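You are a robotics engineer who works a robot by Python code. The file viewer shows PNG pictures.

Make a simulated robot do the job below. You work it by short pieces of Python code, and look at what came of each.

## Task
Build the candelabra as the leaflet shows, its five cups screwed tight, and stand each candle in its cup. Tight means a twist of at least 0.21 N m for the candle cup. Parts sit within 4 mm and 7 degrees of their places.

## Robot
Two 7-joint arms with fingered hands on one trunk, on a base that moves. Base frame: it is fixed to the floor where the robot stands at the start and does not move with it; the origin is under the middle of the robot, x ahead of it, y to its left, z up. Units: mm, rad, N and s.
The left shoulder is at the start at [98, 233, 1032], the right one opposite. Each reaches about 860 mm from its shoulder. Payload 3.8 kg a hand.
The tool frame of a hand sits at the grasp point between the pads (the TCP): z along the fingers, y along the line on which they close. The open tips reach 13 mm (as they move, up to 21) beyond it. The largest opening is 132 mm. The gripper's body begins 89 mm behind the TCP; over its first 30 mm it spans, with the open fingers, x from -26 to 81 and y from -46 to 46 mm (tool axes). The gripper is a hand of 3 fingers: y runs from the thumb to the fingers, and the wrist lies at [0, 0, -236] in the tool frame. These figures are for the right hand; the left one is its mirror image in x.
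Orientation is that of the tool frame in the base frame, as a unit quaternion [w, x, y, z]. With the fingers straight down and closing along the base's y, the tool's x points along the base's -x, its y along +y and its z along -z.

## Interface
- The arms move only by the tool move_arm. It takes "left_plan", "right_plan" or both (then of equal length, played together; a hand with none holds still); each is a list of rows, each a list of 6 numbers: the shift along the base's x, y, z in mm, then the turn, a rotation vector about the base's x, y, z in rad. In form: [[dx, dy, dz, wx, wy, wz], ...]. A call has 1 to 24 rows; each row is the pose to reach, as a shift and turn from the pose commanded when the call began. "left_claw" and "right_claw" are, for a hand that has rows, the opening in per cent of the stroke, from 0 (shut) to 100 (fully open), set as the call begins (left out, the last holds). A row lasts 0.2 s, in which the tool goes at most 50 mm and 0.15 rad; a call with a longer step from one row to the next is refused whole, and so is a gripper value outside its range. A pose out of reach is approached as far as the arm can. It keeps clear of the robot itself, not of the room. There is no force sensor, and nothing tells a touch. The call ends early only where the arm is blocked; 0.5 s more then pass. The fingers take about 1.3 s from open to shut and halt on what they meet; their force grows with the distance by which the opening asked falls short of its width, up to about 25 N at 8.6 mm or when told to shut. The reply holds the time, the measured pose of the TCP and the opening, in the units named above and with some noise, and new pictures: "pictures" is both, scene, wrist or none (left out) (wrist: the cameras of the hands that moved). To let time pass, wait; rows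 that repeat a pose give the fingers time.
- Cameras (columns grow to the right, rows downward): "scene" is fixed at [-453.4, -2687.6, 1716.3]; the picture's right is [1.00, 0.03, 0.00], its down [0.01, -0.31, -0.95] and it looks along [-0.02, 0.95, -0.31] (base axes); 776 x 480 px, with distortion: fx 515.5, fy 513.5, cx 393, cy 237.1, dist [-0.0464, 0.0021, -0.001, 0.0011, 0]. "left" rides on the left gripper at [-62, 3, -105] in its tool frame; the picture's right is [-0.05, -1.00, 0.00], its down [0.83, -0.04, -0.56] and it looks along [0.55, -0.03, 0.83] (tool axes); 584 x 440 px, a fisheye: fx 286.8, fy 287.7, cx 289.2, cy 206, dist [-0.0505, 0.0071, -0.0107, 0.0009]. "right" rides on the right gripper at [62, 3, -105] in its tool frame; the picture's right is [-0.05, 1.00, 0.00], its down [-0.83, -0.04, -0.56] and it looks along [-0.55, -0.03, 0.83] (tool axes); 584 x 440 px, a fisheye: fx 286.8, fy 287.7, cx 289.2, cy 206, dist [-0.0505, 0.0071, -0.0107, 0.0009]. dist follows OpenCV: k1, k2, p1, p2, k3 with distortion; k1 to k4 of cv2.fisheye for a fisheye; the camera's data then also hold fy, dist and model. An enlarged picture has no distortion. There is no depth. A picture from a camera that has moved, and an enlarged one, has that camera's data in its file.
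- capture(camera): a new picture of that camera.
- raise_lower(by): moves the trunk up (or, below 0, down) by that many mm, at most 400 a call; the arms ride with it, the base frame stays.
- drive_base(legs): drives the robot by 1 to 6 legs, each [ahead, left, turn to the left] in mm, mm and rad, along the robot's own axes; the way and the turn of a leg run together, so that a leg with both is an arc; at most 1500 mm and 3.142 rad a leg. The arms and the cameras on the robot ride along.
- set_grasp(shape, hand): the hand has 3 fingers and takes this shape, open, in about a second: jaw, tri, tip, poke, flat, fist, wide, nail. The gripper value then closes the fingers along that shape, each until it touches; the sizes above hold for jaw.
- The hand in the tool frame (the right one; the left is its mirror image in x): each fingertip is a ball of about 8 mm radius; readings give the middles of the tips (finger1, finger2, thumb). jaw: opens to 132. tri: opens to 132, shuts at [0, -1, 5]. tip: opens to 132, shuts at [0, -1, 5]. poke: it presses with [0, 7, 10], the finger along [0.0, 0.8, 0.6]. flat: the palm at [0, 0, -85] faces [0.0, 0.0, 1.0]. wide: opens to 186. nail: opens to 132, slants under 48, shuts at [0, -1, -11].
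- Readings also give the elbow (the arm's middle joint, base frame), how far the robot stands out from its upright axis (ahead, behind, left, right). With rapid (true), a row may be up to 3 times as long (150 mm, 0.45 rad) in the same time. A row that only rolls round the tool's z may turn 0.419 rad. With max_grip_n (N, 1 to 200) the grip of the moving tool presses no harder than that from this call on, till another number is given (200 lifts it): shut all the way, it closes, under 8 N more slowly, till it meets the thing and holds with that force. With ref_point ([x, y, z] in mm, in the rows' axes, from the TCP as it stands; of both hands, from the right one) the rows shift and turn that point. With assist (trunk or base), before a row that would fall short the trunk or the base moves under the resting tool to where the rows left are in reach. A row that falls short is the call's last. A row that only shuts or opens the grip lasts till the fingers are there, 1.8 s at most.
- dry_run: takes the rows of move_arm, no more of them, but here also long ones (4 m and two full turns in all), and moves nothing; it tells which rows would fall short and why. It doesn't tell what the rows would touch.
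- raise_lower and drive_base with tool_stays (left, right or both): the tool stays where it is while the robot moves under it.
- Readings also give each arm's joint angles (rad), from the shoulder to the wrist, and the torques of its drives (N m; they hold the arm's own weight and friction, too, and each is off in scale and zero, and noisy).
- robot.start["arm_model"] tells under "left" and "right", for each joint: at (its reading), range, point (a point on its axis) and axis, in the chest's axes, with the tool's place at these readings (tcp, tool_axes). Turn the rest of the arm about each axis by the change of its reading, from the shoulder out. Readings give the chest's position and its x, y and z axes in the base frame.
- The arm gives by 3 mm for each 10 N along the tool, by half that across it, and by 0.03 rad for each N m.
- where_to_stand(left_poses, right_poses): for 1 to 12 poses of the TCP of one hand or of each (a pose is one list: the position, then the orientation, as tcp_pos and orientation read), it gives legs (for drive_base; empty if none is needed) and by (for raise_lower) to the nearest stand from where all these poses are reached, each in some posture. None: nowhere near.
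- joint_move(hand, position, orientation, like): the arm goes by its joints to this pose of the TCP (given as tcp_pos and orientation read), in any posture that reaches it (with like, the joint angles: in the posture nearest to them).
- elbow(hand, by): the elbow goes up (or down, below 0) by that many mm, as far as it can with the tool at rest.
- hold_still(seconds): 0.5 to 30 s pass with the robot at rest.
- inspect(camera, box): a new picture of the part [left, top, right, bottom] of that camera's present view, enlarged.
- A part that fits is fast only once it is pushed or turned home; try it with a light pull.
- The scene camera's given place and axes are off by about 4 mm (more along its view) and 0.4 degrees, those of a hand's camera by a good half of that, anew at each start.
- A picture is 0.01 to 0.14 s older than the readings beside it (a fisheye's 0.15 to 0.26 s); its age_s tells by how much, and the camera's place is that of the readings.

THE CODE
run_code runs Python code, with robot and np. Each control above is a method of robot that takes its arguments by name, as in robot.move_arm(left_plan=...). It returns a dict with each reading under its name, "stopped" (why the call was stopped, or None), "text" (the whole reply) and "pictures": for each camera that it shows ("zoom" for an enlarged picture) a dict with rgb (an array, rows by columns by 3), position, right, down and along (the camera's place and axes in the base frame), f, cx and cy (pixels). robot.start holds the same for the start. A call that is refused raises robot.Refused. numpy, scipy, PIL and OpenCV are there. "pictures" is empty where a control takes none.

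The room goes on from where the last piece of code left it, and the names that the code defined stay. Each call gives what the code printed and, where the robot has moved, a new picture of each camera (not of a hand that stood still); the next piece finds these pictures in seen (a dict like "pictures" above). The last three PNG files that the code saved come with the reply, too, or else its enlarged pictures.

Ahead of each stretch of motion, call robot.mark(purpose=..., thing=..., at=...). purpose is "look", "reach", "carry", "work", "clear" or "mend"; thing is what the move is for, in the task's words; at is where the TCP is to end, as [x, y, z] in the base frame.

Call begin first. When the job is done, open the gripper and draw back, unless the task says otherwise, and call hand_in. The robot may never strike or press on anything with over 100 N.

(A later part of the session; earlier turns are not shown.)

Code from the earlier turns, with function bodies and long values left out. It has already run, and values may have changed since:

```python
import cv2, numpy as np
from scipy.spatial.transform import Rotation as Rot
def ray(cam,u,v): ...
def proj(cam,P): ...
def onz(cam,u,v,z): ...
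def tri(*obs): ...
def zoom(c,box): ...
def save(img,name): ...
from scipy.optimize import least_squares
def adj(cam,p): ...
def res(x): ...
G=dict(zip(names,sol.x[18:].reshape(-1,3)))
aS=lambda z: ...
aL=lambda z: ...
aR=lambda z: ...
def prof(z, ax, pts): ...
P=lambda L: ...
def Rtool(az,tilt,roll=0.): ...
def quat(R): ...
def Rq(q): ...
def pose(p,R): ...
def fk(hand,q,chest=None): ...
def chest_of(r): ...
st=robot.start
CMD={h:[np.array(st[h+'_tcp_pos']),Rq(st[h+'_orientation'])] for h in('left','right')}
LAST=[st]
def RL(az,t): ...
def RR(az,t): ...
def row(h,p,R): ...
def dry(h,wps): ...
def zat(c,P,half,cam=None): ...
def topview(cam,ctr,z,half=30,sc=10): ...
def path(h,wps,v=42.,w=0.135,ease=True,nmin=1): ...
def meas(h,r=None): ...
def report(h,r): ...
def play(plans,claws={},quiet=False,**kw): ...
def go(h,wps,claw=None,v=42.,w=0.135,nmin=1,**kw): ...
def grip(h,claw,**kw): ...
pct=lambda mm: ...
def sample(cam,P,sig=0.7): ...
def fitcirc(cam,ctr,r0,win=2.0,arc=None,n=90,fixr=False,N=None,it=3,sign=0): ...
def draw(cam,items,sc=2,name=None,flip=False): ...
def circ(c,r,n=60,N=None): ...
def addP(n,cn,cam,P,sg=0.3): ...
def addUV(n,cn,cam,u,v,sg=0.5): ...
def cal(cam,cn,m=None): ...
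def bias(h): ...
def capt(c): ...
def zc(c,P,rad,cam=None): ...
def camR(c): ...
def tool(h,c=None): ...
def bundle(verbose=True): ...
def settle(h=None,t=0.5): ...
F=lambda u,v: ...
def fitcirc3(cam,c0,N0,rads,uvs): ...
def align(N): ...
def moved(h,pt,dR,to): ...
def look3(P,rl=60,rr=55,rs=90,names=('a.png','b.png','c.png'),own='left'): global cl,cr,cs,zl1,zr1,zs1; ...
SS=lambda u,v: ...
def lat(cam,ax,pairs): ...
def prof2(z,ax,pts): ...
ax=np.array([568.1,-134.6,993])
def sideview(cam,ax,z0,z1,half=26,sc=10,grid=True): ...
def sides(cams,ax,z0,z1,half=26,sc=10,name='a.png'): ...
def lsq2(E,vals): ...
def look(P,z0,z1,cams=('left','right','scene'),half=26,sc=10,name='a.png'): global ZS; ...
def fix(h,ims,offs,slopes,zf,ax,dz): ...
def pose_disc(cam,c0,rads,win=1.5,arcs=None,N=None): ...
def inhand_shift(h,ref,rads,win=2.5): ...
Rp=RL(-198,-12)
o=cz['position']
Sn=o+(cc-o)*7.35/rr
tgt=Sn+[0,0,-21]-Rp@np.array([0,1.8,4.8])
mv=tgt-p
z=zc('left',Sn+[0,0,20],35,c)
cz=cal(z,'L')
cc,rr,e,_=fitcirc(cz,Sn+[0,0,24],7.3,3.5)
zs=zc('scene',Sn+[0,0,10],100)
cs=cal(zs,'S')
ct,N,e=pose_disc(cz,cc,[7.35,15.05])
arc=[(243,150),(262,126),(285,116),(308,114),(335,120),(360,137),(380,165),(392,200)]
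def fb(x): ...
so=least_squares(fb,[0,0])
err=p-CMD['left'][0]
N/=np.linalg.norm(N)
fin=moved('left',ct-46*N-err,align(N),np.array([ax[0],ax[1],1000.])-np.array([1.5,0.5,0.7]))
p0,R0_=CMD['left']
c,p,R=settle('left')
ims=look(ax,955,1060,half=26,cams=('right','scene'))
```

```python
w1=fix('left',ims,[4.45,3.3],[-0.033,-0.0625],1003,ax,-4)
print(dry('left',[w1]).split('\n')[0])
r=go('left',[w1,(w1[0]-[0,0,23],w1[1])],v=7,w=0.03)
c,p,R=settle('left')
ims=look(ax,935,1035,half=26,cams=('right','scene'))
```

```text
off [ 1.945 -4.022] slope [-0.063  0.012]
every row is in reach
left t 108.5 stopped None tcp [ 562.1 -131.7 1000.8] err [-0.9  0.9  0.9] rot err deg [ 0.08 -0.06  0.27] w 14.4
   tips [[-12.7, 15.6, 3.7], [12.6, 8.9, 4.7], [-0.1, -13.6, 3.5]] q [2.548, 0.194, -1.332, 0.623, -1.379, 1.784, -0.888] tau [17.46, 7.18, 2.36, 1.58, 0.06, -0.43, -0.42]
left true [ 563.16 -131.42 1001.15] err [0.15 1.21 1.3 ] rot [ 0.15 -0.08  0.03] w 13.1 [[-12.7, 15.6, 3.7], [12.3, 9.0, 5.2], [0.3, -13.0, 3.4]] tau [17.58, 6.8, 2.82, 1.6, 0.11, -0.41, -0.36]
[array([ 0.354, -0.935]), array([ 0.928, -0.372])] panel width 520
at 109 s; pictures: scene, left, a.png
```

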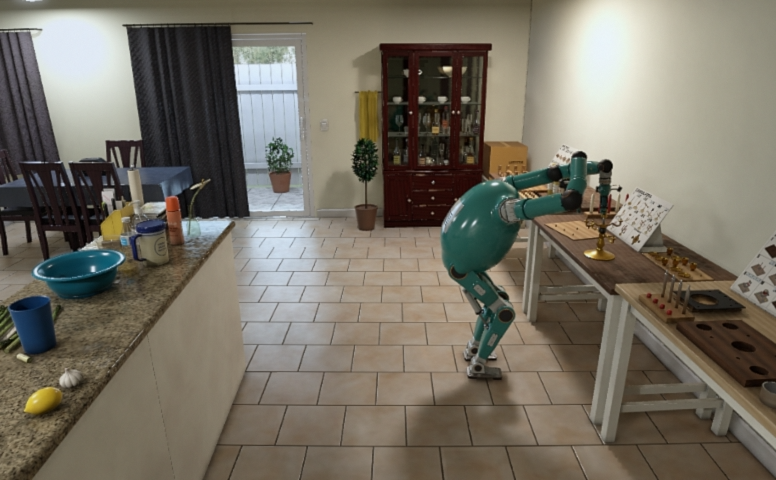

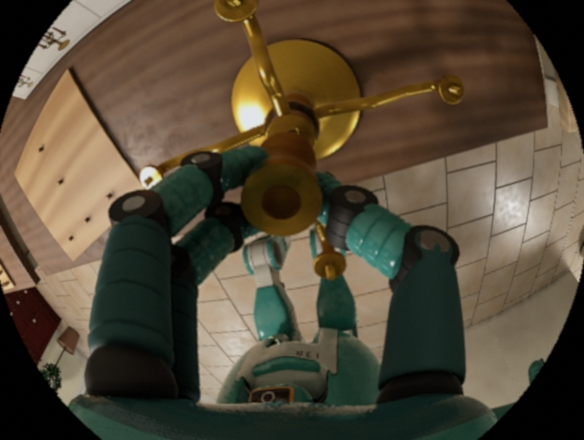

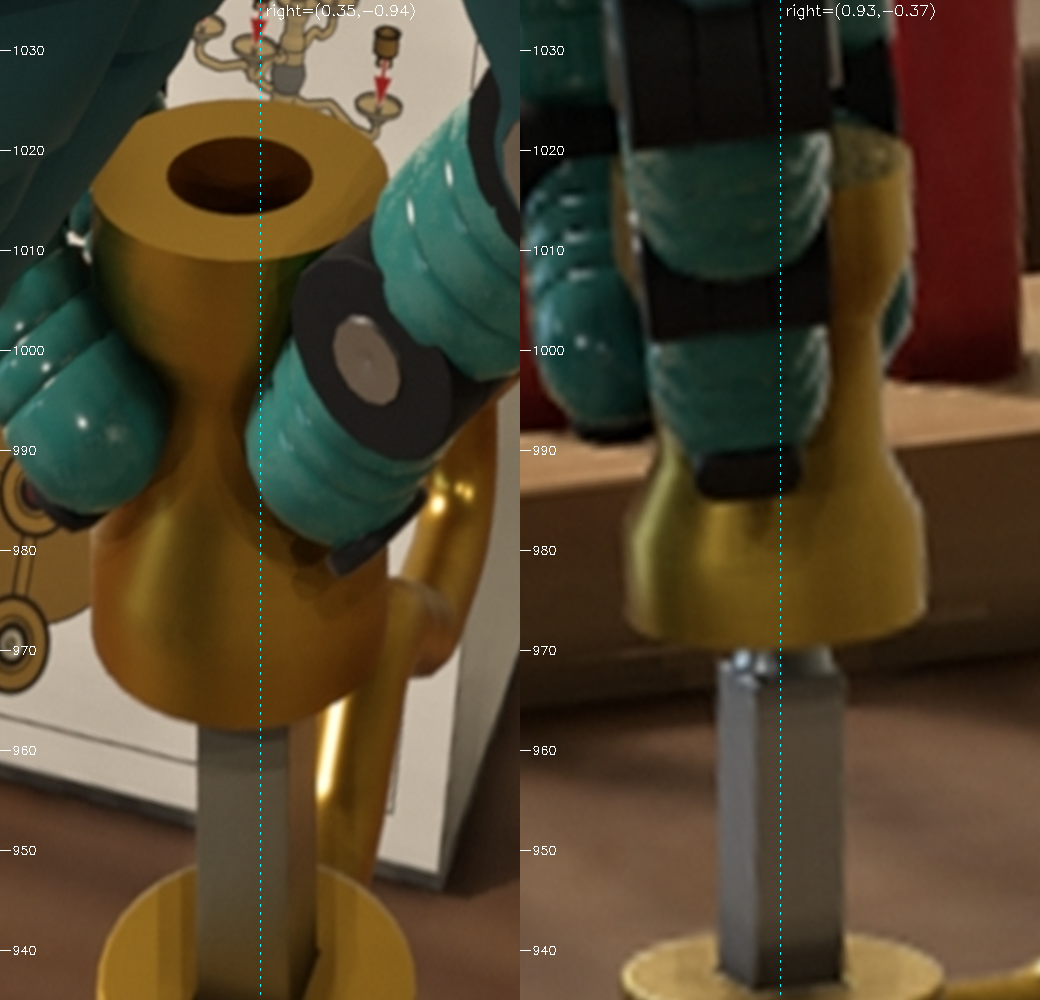

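```python
w1=fix('left',ims,[-1.65,-0.35],[0,-0.035],974,ax,-4)
r=go('left',[w1],v=3,w=0.02)
c,p,R=settle('left')
ims=look(ax,935,1035,half=26,cams=('right','scene'))
```

```text
off [0.388 1.91 ] slope [-0.044 -0.017]
left t 110.3 stopped None tcp [ 564.7 -132.8  997.5] err [0.9 1.3 1.5] rot err deg [-0.    0.24  0.14] w 13.3
   tips [[-12.7, 15.6, 3.7], [12.2, 8.5, 4.9], [0.3, -13.0, 3.4]] q [2.541, 0.155, -1.321, 0.513, -1.361, 1.803, -0.951] tau [17.99, 7.78, 1.98, 1.72, 0.09, -0.33, -0.39]
left true [ 564.7  -132.9   995.85] err [ 0.86  1.19 -0.19] rot [-0.03 -0.01  0.03] w 13.3 [[-12.7, 15.6, 3.7], [12.2, 8.5, 4.9], [0.3, -13.0, 3.4]] tau [17.72, 7.63, 2.12, 2.38, 0.18, -0.46, -0.31]
[array([ 0.354, -0.935]), array([ 0.928, -0.372])] panel width 520
at 111 s; pictures: scene, left, a.png
```

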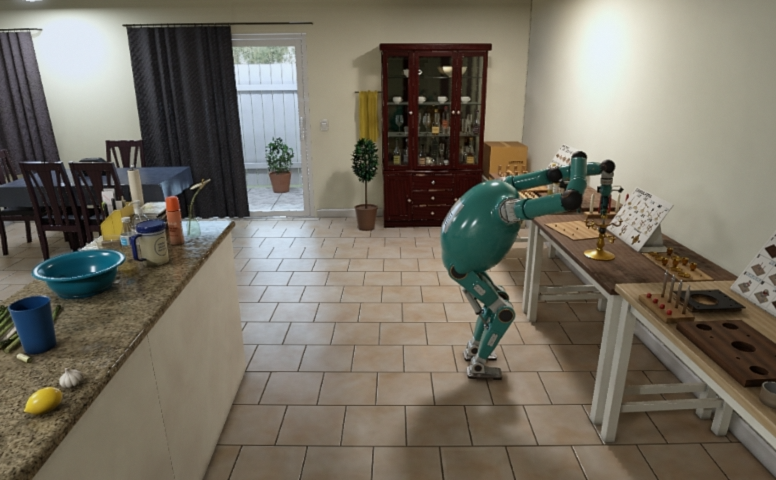

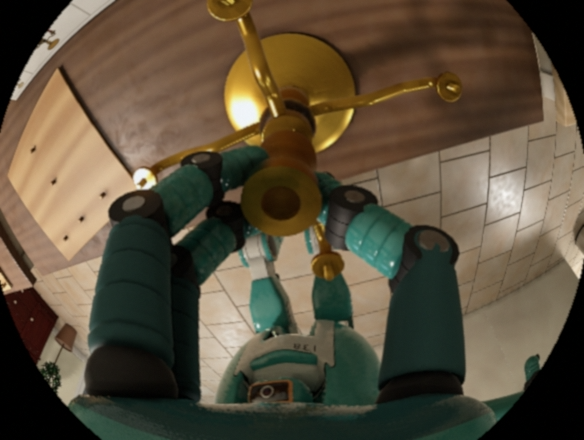

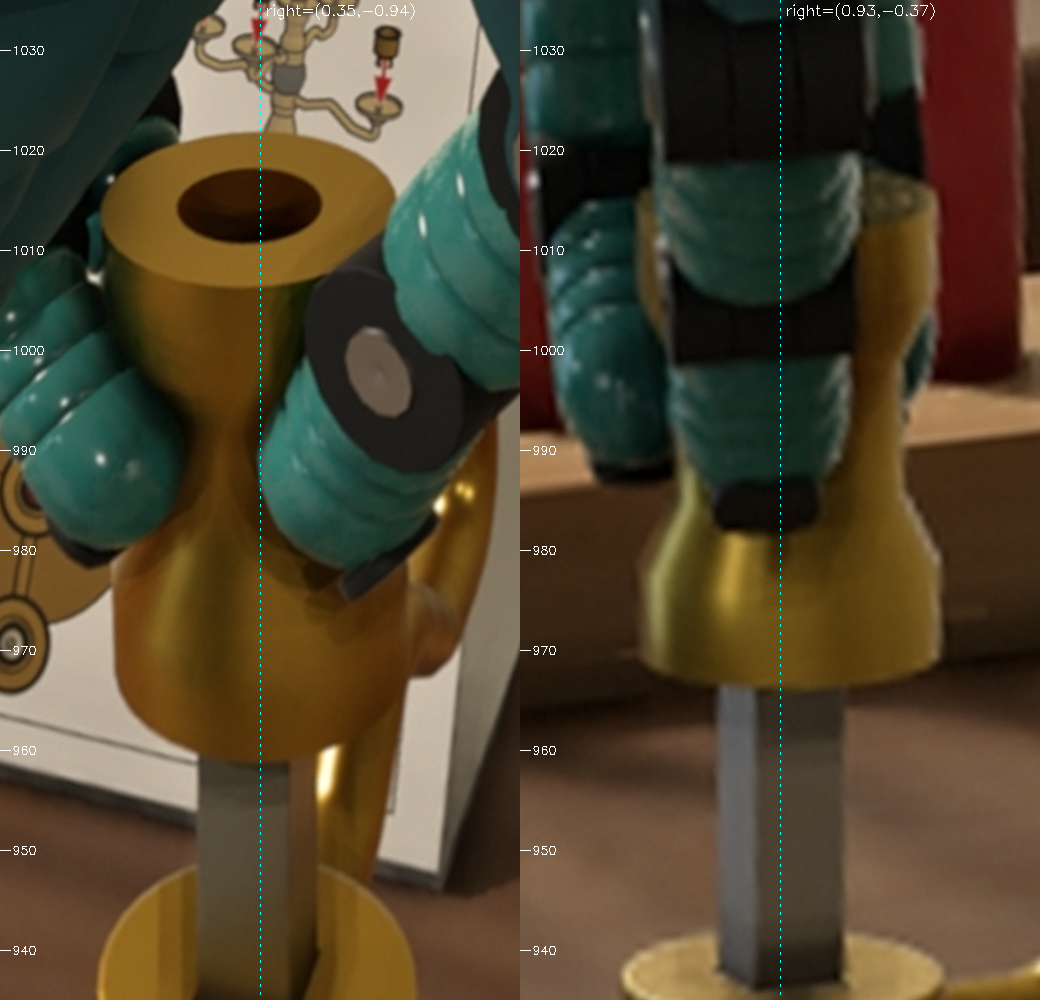

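```python
w1=fix('left',ims,[0.65,1.15],[-0.028,-0.012],970,ax,-1.5)
r=go('left',[w1,(w1[0]+[-0.2,0.1,-13],w1[1])],v=3.5,w=0.02)
c,p,R=settle('left')
ims=look(ax,925,1025,half=26,cams=('right','scene'))
```

```text
off [ 1.132 -0.267] slope [-0.001  0.03 ]
left t 112.4 stopped None tcp [ 563.7 -134.9  982.1] err [ 1.2 -0.4  0.5] rot err deg [-0.11 -0.08  0.18] w 13.3
   tips [[-11.6, 15.2, 4.2], [11.9, 8.2, 4.4], [0.3, -13.0, 3.4]] q [2.527, 0.143, -1.337, 0.525, -1.374, 1.801, -0.939] tau [17.06, 7.05, 2.44, 1.91, 0.22, -0.43, -0.41]
left true [ 563.94 -134.05  983.54] err [1.41 0.44 1.95] rot [ 0.04  0.07 -0.01] w 13.2 [[-11.6, 15.2, 4.2], [11.9, 8.2, 4.4], [0.3, -13.0, 3.4]] tau [17.5, 7.11, 2.0, 2.06, 0.18, -0.38, -0.32]
[array([ 0.353, -0.936]), array([ 0.928, -0.372])] panel width 520
at 113 s; pictures: scene, left, a.png
```

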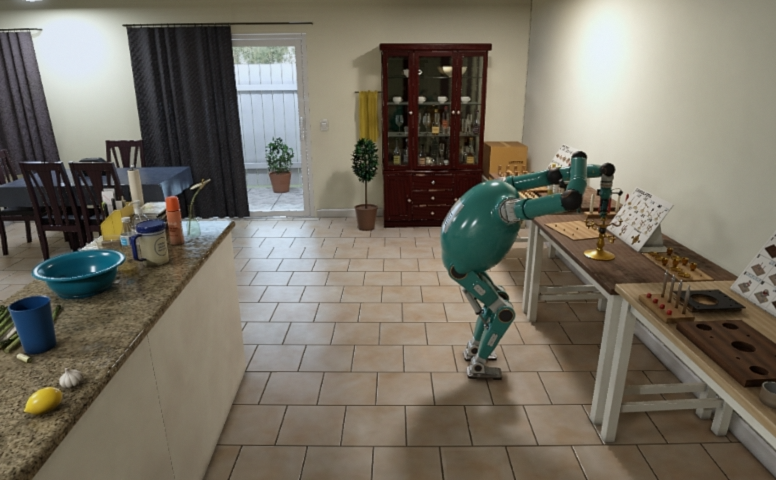

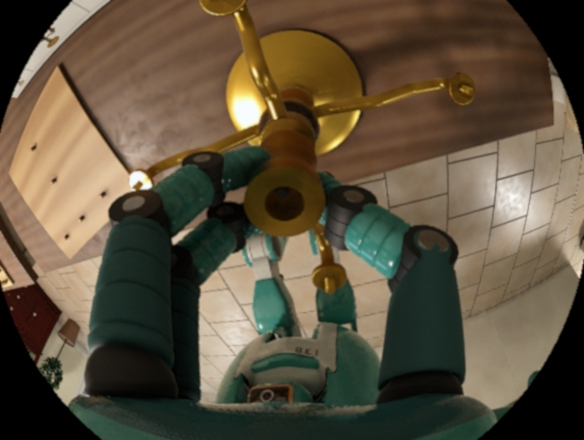

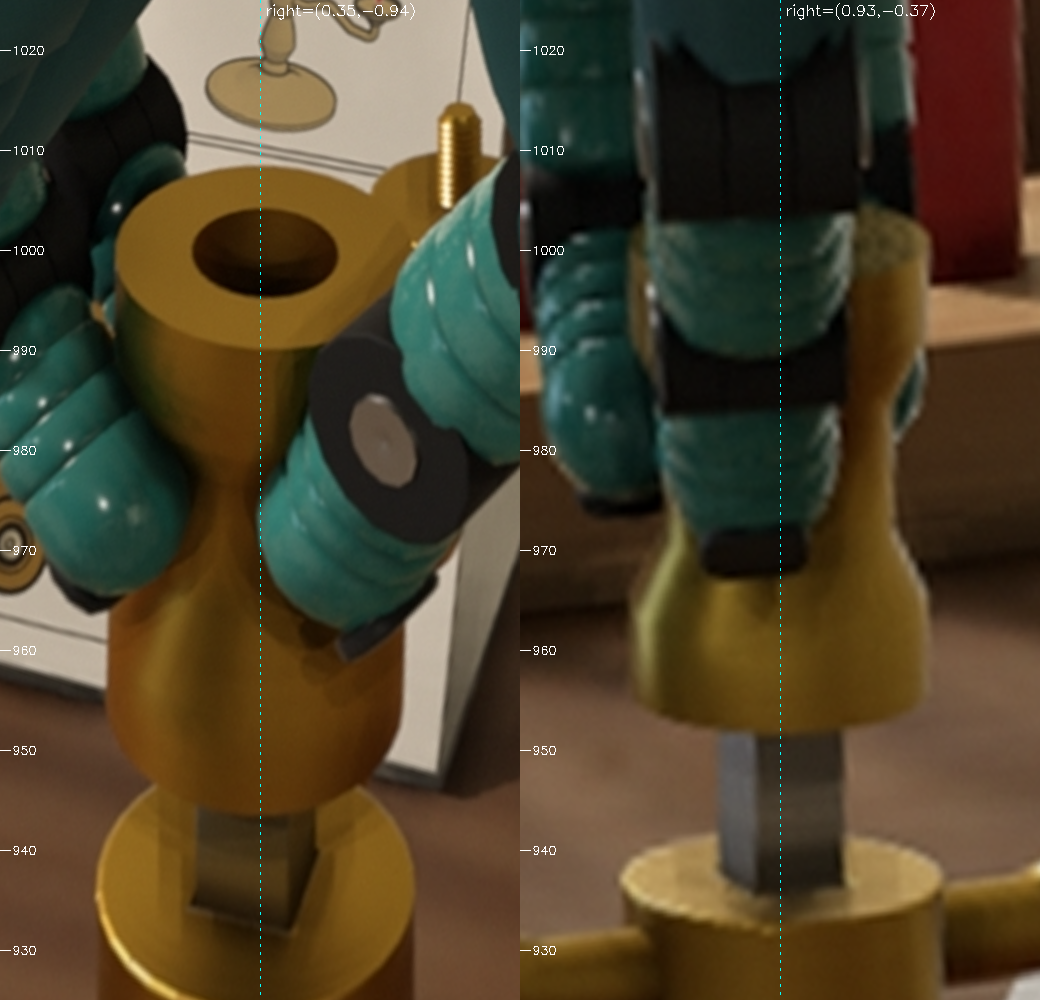

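```python
p0,R0_=CMD['left']
r=go('left',[(p0+[0,0.5,-18.3],R0_)],v=6)
robot.mark(purpose='clear',thing='spool-shaped stem piece',at=[560,-125,1030])
r=grip('left',pct(50))
c,p,R=settle('left')
ims=look(ax,915,1010,half=26,cams=('right','scene'))
print(LAST[0]['text'])
```

```text
left t 114.2 stopped None tcp [ 563.7 -133.8  965.9] err [1.2 0.2 2.6] rot err deg [-0.11 -0.08  0.18] w 10.4
   tips [[-11.6, 15.2, 4.2], [12.0, 7.1, 5.2], [-0.2, -12.4, 3.2]] q [2.491, 0.169, -1.342, 0.607, -1.379, 1.768, -0.894] tau [16.77, 5.94, 2.69, 2.56, 0.47, -0.66, -0.27]
left t 115.7 stopped None tcp [ 562.5 -135.4  965.3] err [-0.  -1.4  2. ] rot err deg [-0.11 -0.08  0.18] w 50.5
   tips [[-11.9, 32.9, 5.3], [12.4, 32.6, 5.1], [0.1, -34.3, 3.9]] q [2.491, 0.169, -1.342, 0.609, -1.379, 1.768, -0.894] tau [17.42, 7.2, 2.16, 1.89, 0.14, -0.36, -0.38]
left true [ 562.88 -133.2   964.42] err [0.35 0.79 1.13] rot [-0.03 -0.03  0.12] w 51.3 [[-11.9, 32.9, 5.3], [12.4, 32.6, 5.1], [0.1, -34.3, 3.9]] tau [17.34, 6.95, 2.55, 2.13, 0.13, -0.37, -0.3]
[array([ 0.353, -0.936]), array([ 0.928, -0.372])] panel width 520
time_s: 116.2
left_tcp_pos: [562.5, -135.3, 965.4]
left_orientation: [0.024, 0.158, 0.987, 0.016]
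left_width: 51.3
left_shape: jaw
left_fingertips: [[-11.9, 32.9, 5.3], [12.4, 32.6, 5.1], [0.1, -34.3, 3.9]]
left_joint angles: [2.491, 0.169, -1.342, 0.609, -1.379, 1.768, -0.894]
left_joint torques: [17.34, 6.95, 2.55, 2.13, 0.13, -0.37, -0.3]
left_elbow: [372.7, 87.1, 1133.2]
right_tcp_pos: [371.5, -234.9, 1057.3]
right_orientation: [0.0, 0.0, 1.0, -0.001]
right_width: 132.0
right_shape: jaw
right_fingertips: [[12.4, 74.3, 4.6], [-11.7, 74.4, 5.5], [-0.8, -75.3, 5.2]]
right_joint angles: [2.306, 1.491, -0.916, 2.039, 2.224, -2.012, -0.286]
right_joint torques: [9.45, 1.26, 4.98, -2.81, 0.03, 0.08, 0.08]
right_elbow: [275.3, -478.5, 1150.9]
trunk travel left (down, up): [-325.0, 157.0]
robot x, y, heading: [-1.0, -3.5, -0.007]
stands out: [643.0, 284.0, 311.0, 549.0]
chest position: [51.1, -0.8, 1025.4]
chest axes: [[0.8577, 0.0, -0.5142], [0.0, 1.0, 0.0], [0.5142, 0.0, 0.8577]]
at 116 s; pictures: scene, left, a.png
```

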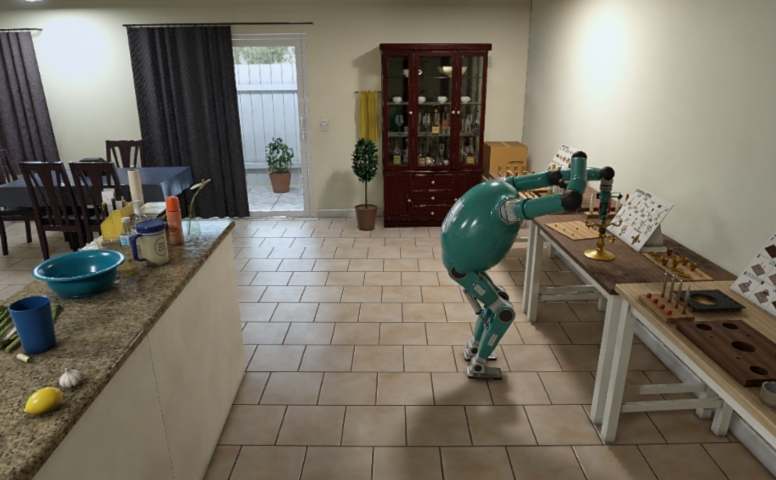

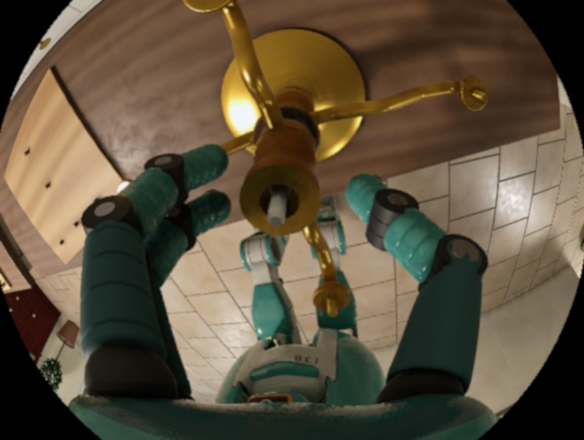

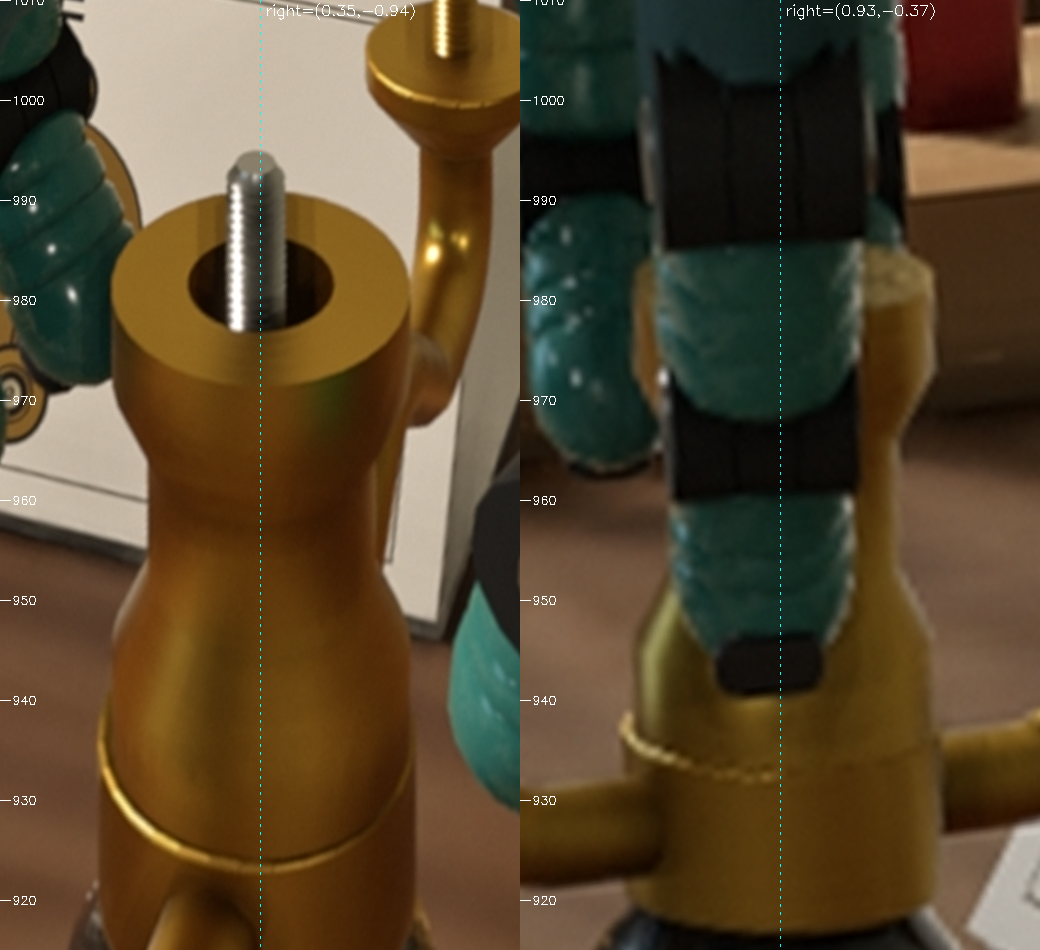

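```python
yaw=np.radians(1.7); ux=np.array([np.cos(yaw),np.sin(yaw),0]); uy=np.array([-np.sin(yaw),np.cos(yaw),0])
C0=np.array([568.1,-134.3,0])
STUD={'C':C0+[0,0,993.5],'LP':C0+130*uy+[0,0,918.5],'LM':C0-130*uy+[0,0,918.5],'SF':C0+90*ux+[0,0,968.3],'SN':C0-90*ux+[0,0,968.3]}
CH0=chest_of(LAST[0])
def chest_at(bx,by,th,ch=CH0):
    Rz=Rot.from_euler('z',th,degrees=True).as_matrix(); return Rz@ch[0]+[bx,by,0],Rz@ch[1]
T_,R_,pts,axs=fk('right',st['right_joint angles'])
SHr=pts[1]; Lu=np.linalg.norm(pts[3]-pts[1]); Lf=np.linalg.norm(pts[5]-pts[3]); print(Lu,Lf)
def quick(ch,P):
    """distance shoulder-wrist and the least wrist bend, tool straight down"""
    S=ch[1]@SHr+ch[0]; Wp=np.array(P)+[0,0,236]; d=np.linalg.norm(Wp-S)
    if d>Lu+Lf: return d,9
    a=(Lu**2-Lf**2+d*d)/(2*d); rad=np.sqrt(max(Lu**2-a*a,0)); n=(Wp-S)/d
    ez=S[2]+a*n[2]+rad*np.sqrt(1-n[2]**2)
    return d,np.pi/2+np.arcsin((Wp[2]-ez)/Lf)
picks={n:np.array([G[n][0],G[n][1],783 if n[0]=='p' else 797]) for n in('pan1','pan2','pan3','pan4','pan5','cup1','cup2','cup3','cup4','cup5')}
places={n:v+[0,0,50] for n,v in STUD.items()}
out=[]
for th in range(0,50,5):
  for bx in range(120,330,10):
    for by in range(-420,-60,20):
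        ch=chest_at(bx,by,th)
        dm=max(quick(ch,P)[0] for P in list(picks.values())+list(places.values()))
        qm=max(quick(ch,P)[1] for P in places.values())
        Rz=Rot.from_euler('z',th,degrees=True).as_matrix()
        a=np.linspace(0,2*np.pi,60); egg=(Rz@np.stack([-20+195*np.cos(a),195*np.sin(a),0*a])).T+[bx,by,0]
        cl_=min(np.linalg.norm((egg-v)[:,:2],axis=1).min()-28 for v in STUD.values())
        low=(Rz@np.stack([-70+200*np.cos(a),200*np.sin(a),0*a])).T+[bx,by,0]
        tb=np.min(436-(low[:,1]+70)*0.068-low[:,0])
        if dm<595 and cl_>60 and tb>50: out.append((th,bx,by,round(dm),round(qm,2),round(cl_),round(tb)))
out.sort(key=lambda o:o[3]/100+o[4]*2-min(o[5],110)/100)
for o in out[:12]: print(o)
for o in sorted(out)[:8]: print(o)
```

```text
323.8470777890051 299.02670545540906
(45, 250, -340, 536, np.float64(1.3), 103, 57)
(45, 240, -320, 534, np.float64(1.3), 97, 65)
(45, 250, -320, 526, np.float64(1.3), 89, 55)
(45, 240, -340, 545, np.float64(1.31), 110, 67)
(45, 230, -320, 543, np.float64(1.3), 105, 75)
(45, 240, -300, 524, np.float64(1.3), 86, 64)
(45, 250, -300, 516, np.float64(1.3), 78, 54)
(45, 230, -300, 533, np.float64(1.3), 94, 74)
(45, 220, -300, 542, np.float64(1.3), 102, 84)
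(45, 250, -360, 548, np.float64(1.31), 116, 58)
(45, 210, -300, 551, np.float64(1.3), 110, 94)
(45, 210, -280, 542, np.float64(1.3), 101, 93)
(15, 210, -100, 590, np.float64(1.3), 67, 96)
(15, 210, -80, 586, np.float64(1.31), 69, 95)
(20, 190, -120, 595, np.float64(1.3), 85, 116)
(20, 190, -100, 590, np.float64(1.31), 86, 115)
(20, 190, -80, 591, np.float64(1.31), 88, 114)
(20, 200, -140, 591, np.float64(1.3), 74, 108)
(20, 200, -120, 585, np.float64(1.31), 75, 106)
(20, 200, -100, 580, np.float64(1.31), 76, 105)
at 116 s; pictures: none, as the robot has not moved
```

```python
print(quick(chest_at(215,-260,35),picks['cup5']),[ (n,round(quick(chest_at(215,-260,35),P)[0])) for n,P in {**picks,**places}.items()])
p0,R0_=CMD['left']
obsP=np.array([361,141,1028.]); obsR=RL(-90,50)
wps=[(p0+[-2,1,48],R0_),(p0+[-30,45,80],RL(-185,-3)),([450,50,1045],RL(-135,25)),(obsP,obsR)]
print(dry('left',wps))
```

```text
(np.float64(564.0694266713218), np.float64(1.109629948239151)) [('pan1', 487), ('pan2', 459), ('pan3', 433), ('pan4', 438), ('pan5', 539), ('cup1', 423), ('cup2', 465), ('cup3', 524), ('cup4', 518), ('cup5', 564), ('C', 383), ('LP', 447), ('LM', 257), ('SF', 412), ('SN', 342)]
every row is in reach
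left fingertips at the last pose, as now bent (base frame): [[328.0, 145.0, 1017.0], [328.0, 130.0, 1036.0], [395.0, 138.0, 1027.0]]
at 116 s; pictures: scene
```

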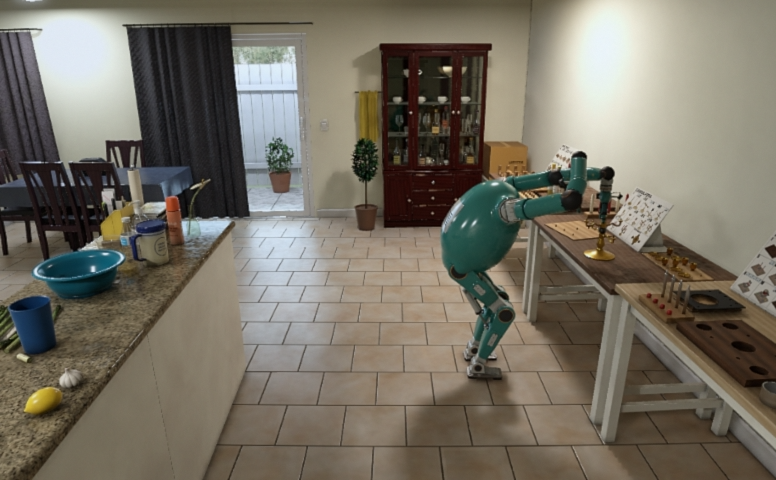

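```python
robot.mark(purpose='clear',thing='stem of the candelabra',at=obsP.tolist())
r=go('left',wps,claw=100,w=0.14)
c,p,R=settle('left')
cR=capt('right')
zz=zc('right',[568,-134,930],150,cR); save(cv2.resize(zz['rgb'][::-1,::-1],None,fx=2,fy=2,interpolation=cv2.INTER_CUBIC),'a.png')
zs=zc('scene',[568,-134,900],140); save(cv2.resize(zs['rgb'],None,fx=1.5,fy=1.5,interpolation=cv2.INTER_CUBIC),'b.png')
```

```text
left t 120.4 stopped None tcp [ 359.   139.6 1027.4] err [-2.  -1.4 -0.6] rot err deg [-0.2   0.17  0.37] w 131.8
   tips [[-11.6, 74.3, 4.8], [12.0, 73.9, 4.5], [-0.3, -76.3, 4.1]] q [2.161, 1.915, -1.182, 2.285, -0.522, 1.031, 0.799] tau [5.12, 0.88, 3.89, 0.28, 0.56, -0.79, -0.38]
left true [ 360.33  139.15 1026.9 ] err [-0.67 -1.85 -1.1 ] rot [0.02 0.1  0.08] w 131.8 [[-11.6, 74.3, 4.8], [12.0, 73.9, 4.5], [-0.3, -76.3, 4.1]] tau [6.1, 0.5, 4.03, 0.37, 0.6, -0.81, -0.33]
at 121 s; pictures: scene, left, a.png, b.png
```

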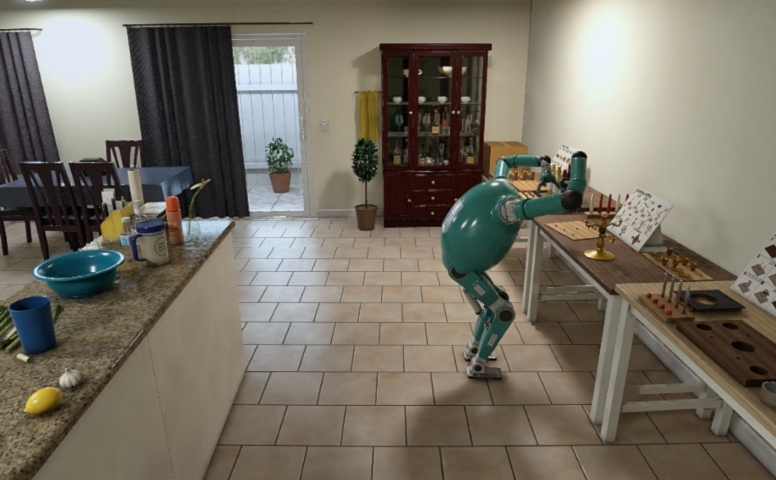

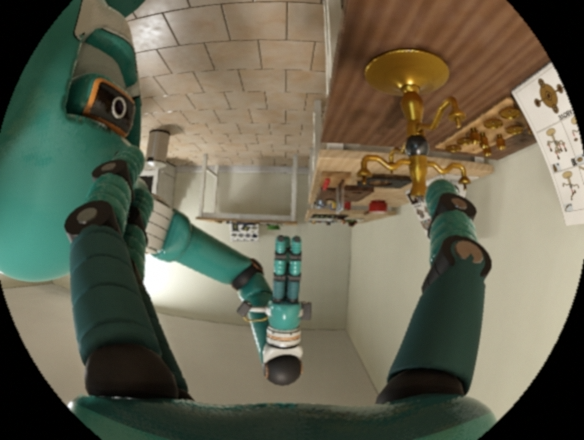

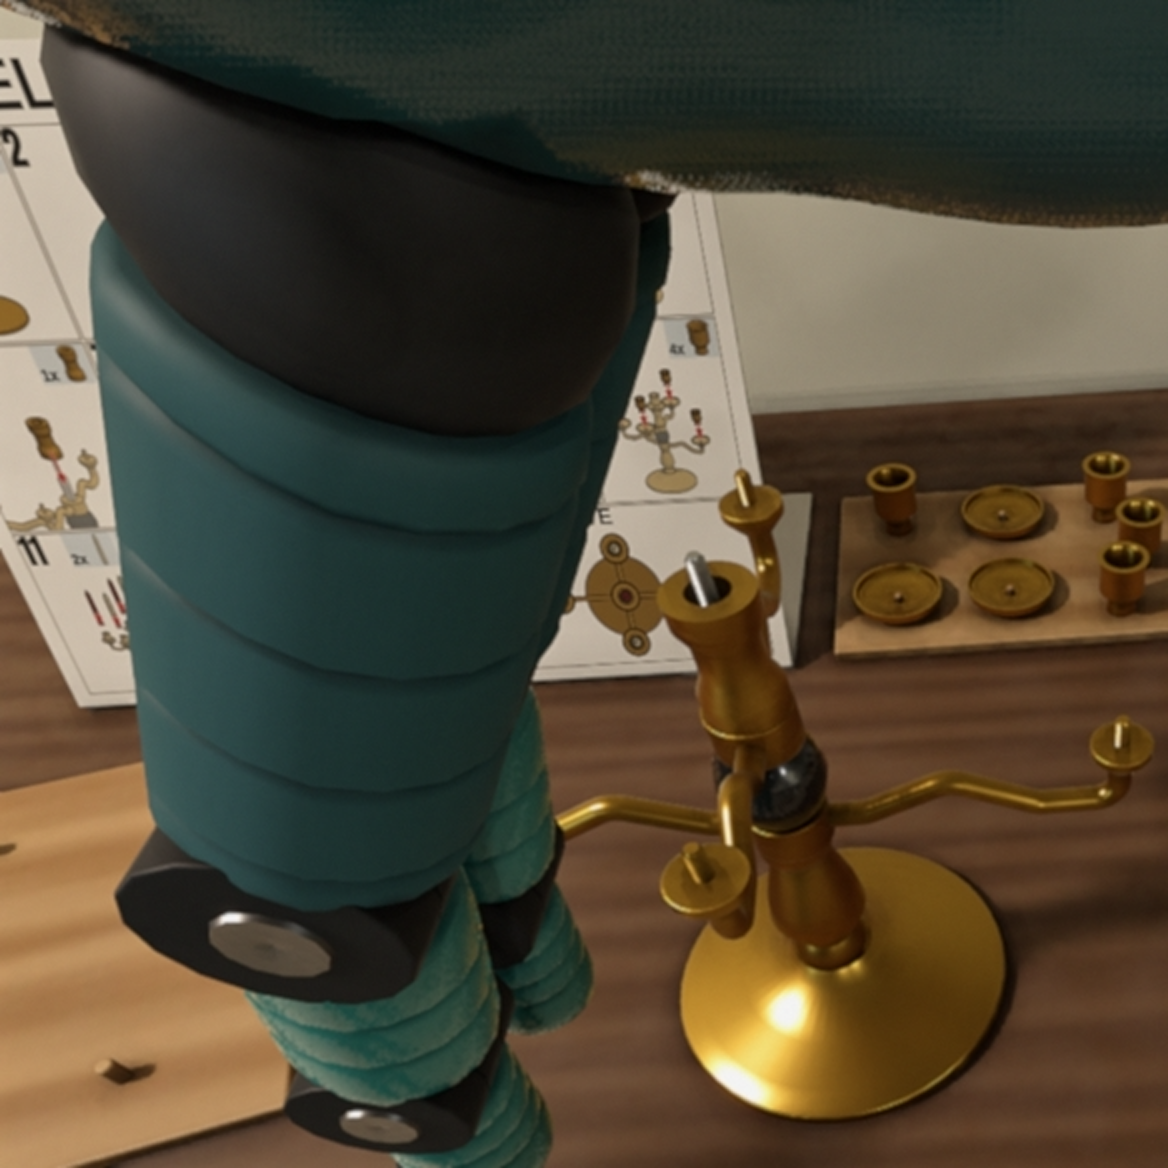

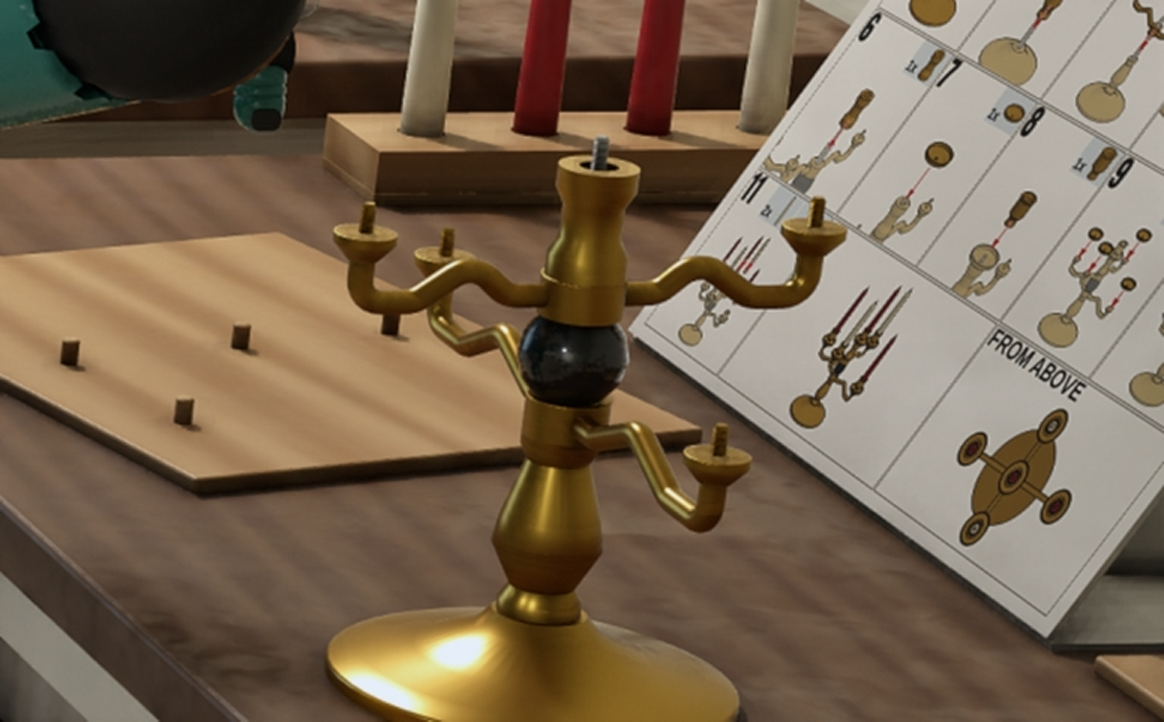

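```python
cr=cal(zz,'R'); cs=cal(zs,'S')
for n,a,b in[('C',(694,556),(601,138)),('SF',(741,473),(818,199)),('SN',(692,847),(369,204)),('LM',(1121,719),(721,425))]:
    print(n,tri((cr,*F(*a)),(cs,*SS(*b))),STUD[n])
th=np.radians(35); sfac=np.sin(th/2)/(th/2)
al=Rot.from_euler('z',-th/2).as_matrix()[:2,:2]@np.array([200,-265.])/sfac; print(al)
robot.mark(purpose='reach',thing='drip pan',at=[851,-219,783])
r=robot.drive_base(legs=[[float(al[0]),float(al[1]),float(th)]]); LAST[0]=r
print(r['text'])
```

```text
C (array([ 567.544, -134.811,  993.496]), [0.2, 0.2]) [ 568.1 -134.3  993.5]
SF (array([ 658.351, -128.172,  966.861]), [0.2, 0.2]) [ 658.06 -131.63  968.3 ]
SN (array([ 478.127, -141.027,  968.148]), [0.1, 0.1]) [ 478.14 -136.97  968.3 ]
LM (array([ 575.607, -263.301,  917.247]), [0.0, 0.0]) [ 571.957 -264.243  918.5  ]
[ 112.802 -317.794]
time_s: 124.6
left_tcp_pos: [419.9, 44.9, 1027.4]
left_orientation: [0.198, 0.801, -0.424, 0.373]
left_width: 131.8
left_shape: jaw
left_fingertips: [[-11.6, 74.3, 4.8], [12.0, 73.9, 4.5], [-0.3, -76.3, 4.1]]
left_joint angles: [2.161, 1.913, -1.182, 2.279, -0.522, 1.035, 0.798]
left_joint torques: [5.46, 0.83, 4.16, 0.57, 0.64, -0.85, -0.35]
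left_elbow: [31.9, 264.0, 1124.3]
right_tcp_pos: [638.6, -259.9, 1057.3]
right_orientation: [0.001, -0.291, 0.957, 0.0]
right_width: 132.0
right_shape: jaw
right_fingertips: [[12.4, 74.3, 4.6], [-11.7, 74.4, 5.5], [-0.8, -75.3, 5.2]]
right_joint angles: [2.307, 1.489, -0.916, 2.037, 2.224, -2.014, -0.286]
right_joint torques: [9.59, 1.57, 4.64, -2.65, 0.01, 0.09, 0.07]
right_elbow: [696.7, -514.9, 1148.1]
trunk travel left (down, up): [-324.0, 157.0]
robot x, y, heading: [197.6, -271.7, 0.587]
stands out: [447.0, 284.0, 610.0, 549.0]
chest position: [241.2, -243.5, 1024.1]
chest axes: [[0.7112, 0.4787, -0.5147], [-0.5583, 0.8296, 0.0002], [0.4271, 0.2873, 0.8573]]
at 125 s; pictures: scene, right, left
```

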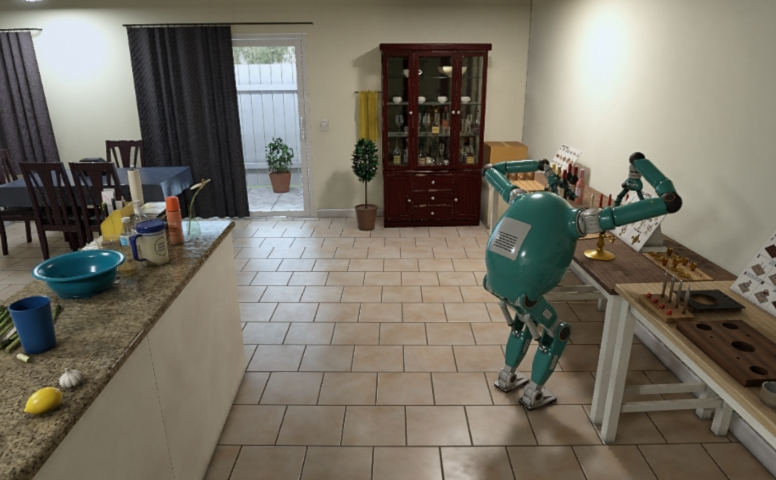

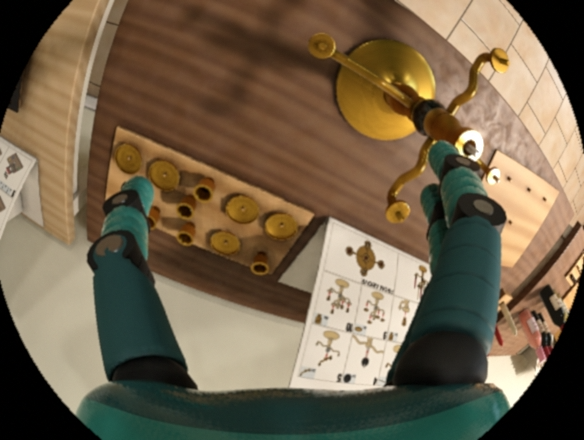

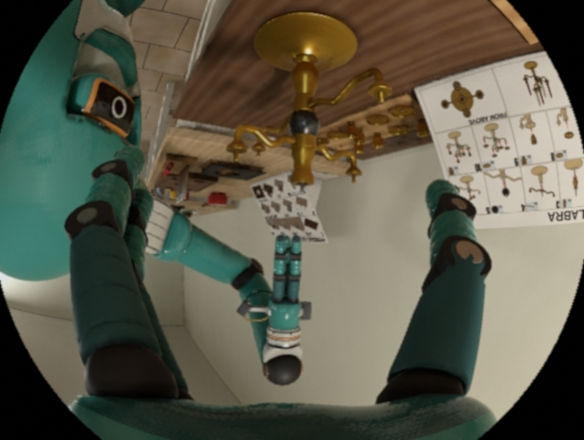

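```python
settle()
for h in('left','right'):
    p,R=tool(h); pm,Rm=meas(h); CMD[h]=[(p+pm)/2,R]; print(h,p,pm,R[:,2],np.degrees(np.arctan2(-R[1,0],-R[0,0])))
STUD.update({'C':np.array([567.8,-134.5,993.5]),'SF':np.array([658.1,-128.2,967.3]),'SN':np.array([478.0,-140.8,968]),'LM':np.array([575.6,-263.8,917.5]),'LP':np.array([560.2,-4.8,918])})
def montage(cn,pts,rad=16,size=300,flip=True):
    cam=capt(cn); out=[];zs=[]
    for n,P in pts.items():
        z=zc(cn,P,rad,cam); zs.append(z); cz=cal(z,cn[0].upper())
        im=cv2.resize(z['rgb'],(size,size),interpolation=cv2.INTER_AREA); k=size/z['rgb'].shape[0]
        u,v=(proj(cz,P)[0]+.5)*k-.5; cv2.drawMarker(im,(int(round(u)),int(round(v))),(255,0,0),cv2.MARKER_CROSS,9,1)
        cv2.putText(im,n,(3,14),0,0.5,(255,255,255),1); out.append(im)
    return np.hstack(out),zs
a,zsL=montage('left',STUD); b,zsR=montage('right',STUD)
save(np.vstack([a,b]),'a.png')
```

```text
left [ 419.319   44.992 1027.95 ] [ 419.9   44.9 1027.4] [ 0.429 -0.635 -0.643] 124.12174695939157
right [ 637.885 -259.87  1056.466] [ 638.7 -259.9 1057.3] [ 0.001 -0.002 -1.   ] 33.87330636351173
at 125 s; pictures: scene, a.png
```

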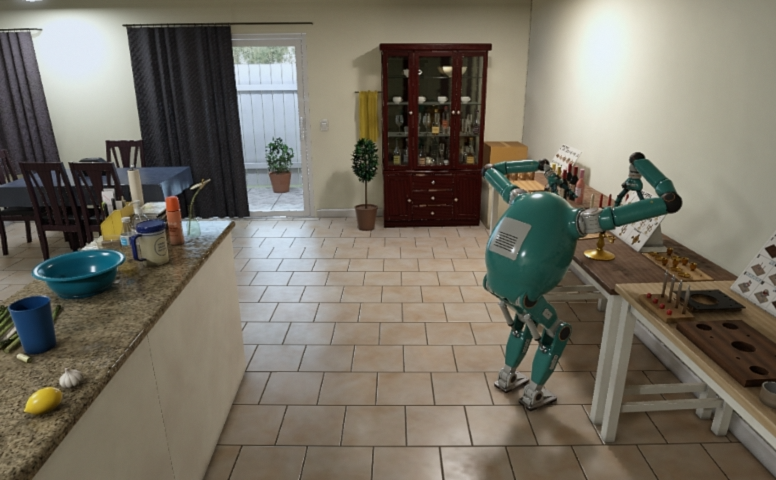

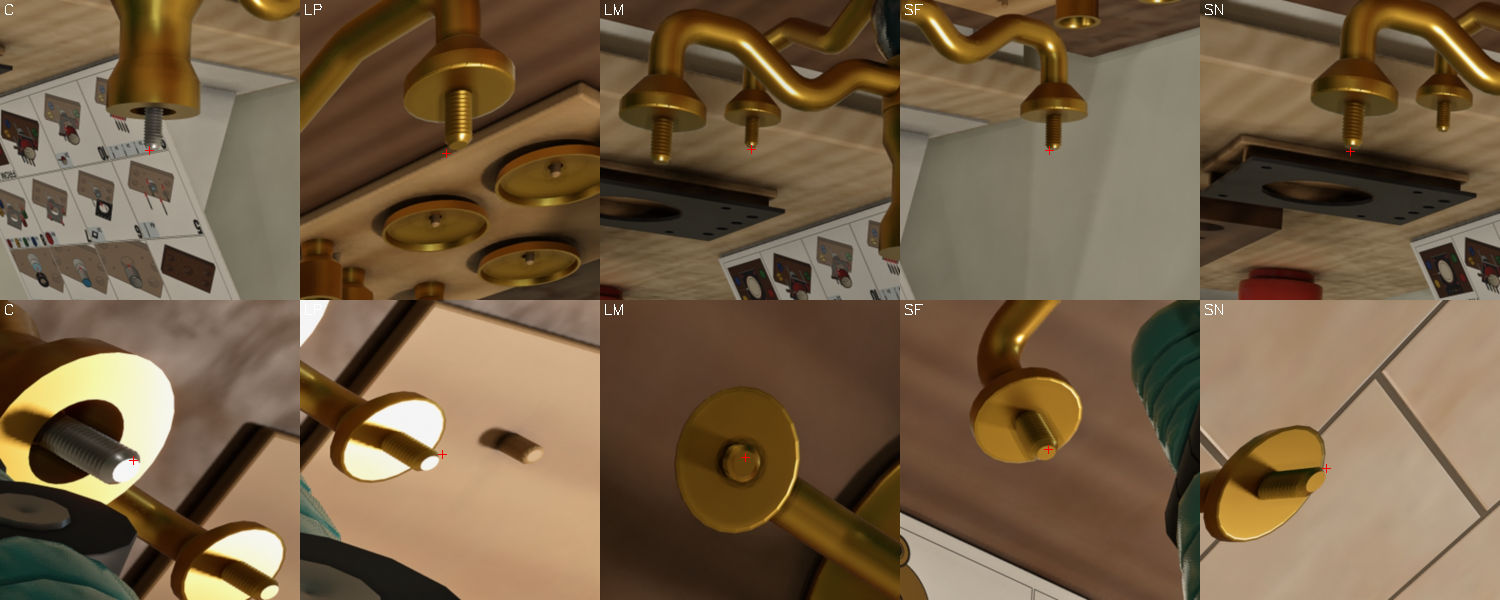

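```python
k=584/300
cl_={'C':(154,151),'LP':(459-300,148),'LM':(752-600,147),'SF':(1053-900,149),'SN':(1353-1200,147)}
cr_={'C':(124,470-300),'LP':(429-300,463-300),'LM':(741-600,461-300),'SF':(1044-900,455-300),'SN':(1315-1200,482-300)}
for i,n in enumerate(STUD):
    a=[(x+.5)*k-.5 for x in cl_[n]]; b=[(x+.5)*k-.5 for x in cr_[n]]
    P,e=tri((cal(zsL[i],'L'),*a),(cal(zsR[i],'R'),*b)); print(n,P.round(1),e,STUD[n]); 
    G['st'+n]=P; addUV('st'+n,'L',zsL[i],*a,0.25); addUV('st'+n,'R',zsR[i],*b,0.25)
zt=zc('right',[890,-260,780],190); ct_=cal(zt,'R')
it=[(circ(G[n]+[0,0,4*(n!='pan5')],28),(255,0,0)) for n in('pan1','pan2','pan3','pan4','pan5')]+[(circ(G[n],16),(0,255,0)) for n in('cup1','cup2','cup3','cup4','cup5')]
draw(ct_,it,name='a.png',flip=True)
```

```text
C [ 569.7 -134.2  993.6] [0.1, 0.1] [ 567.8 -134.5  993.5]
LP [563.2  -3.3 916.3] [0.1, 0.1] [560.2  -4.8 918. ]
LM [ 576.2 -264.   916.5] [0.3, 0.3] [ 575.6 -263.8  917.5]
SF [ 659.8 -127.6  966.9] [0.2, 0.2] [ 658.1 -128.2  967.3]
SN [ 479.3 -139.6  966.9] [0.9, 0.9] [ 478.  -140.8  968. ]
at 125 s; pictures: a.png
```

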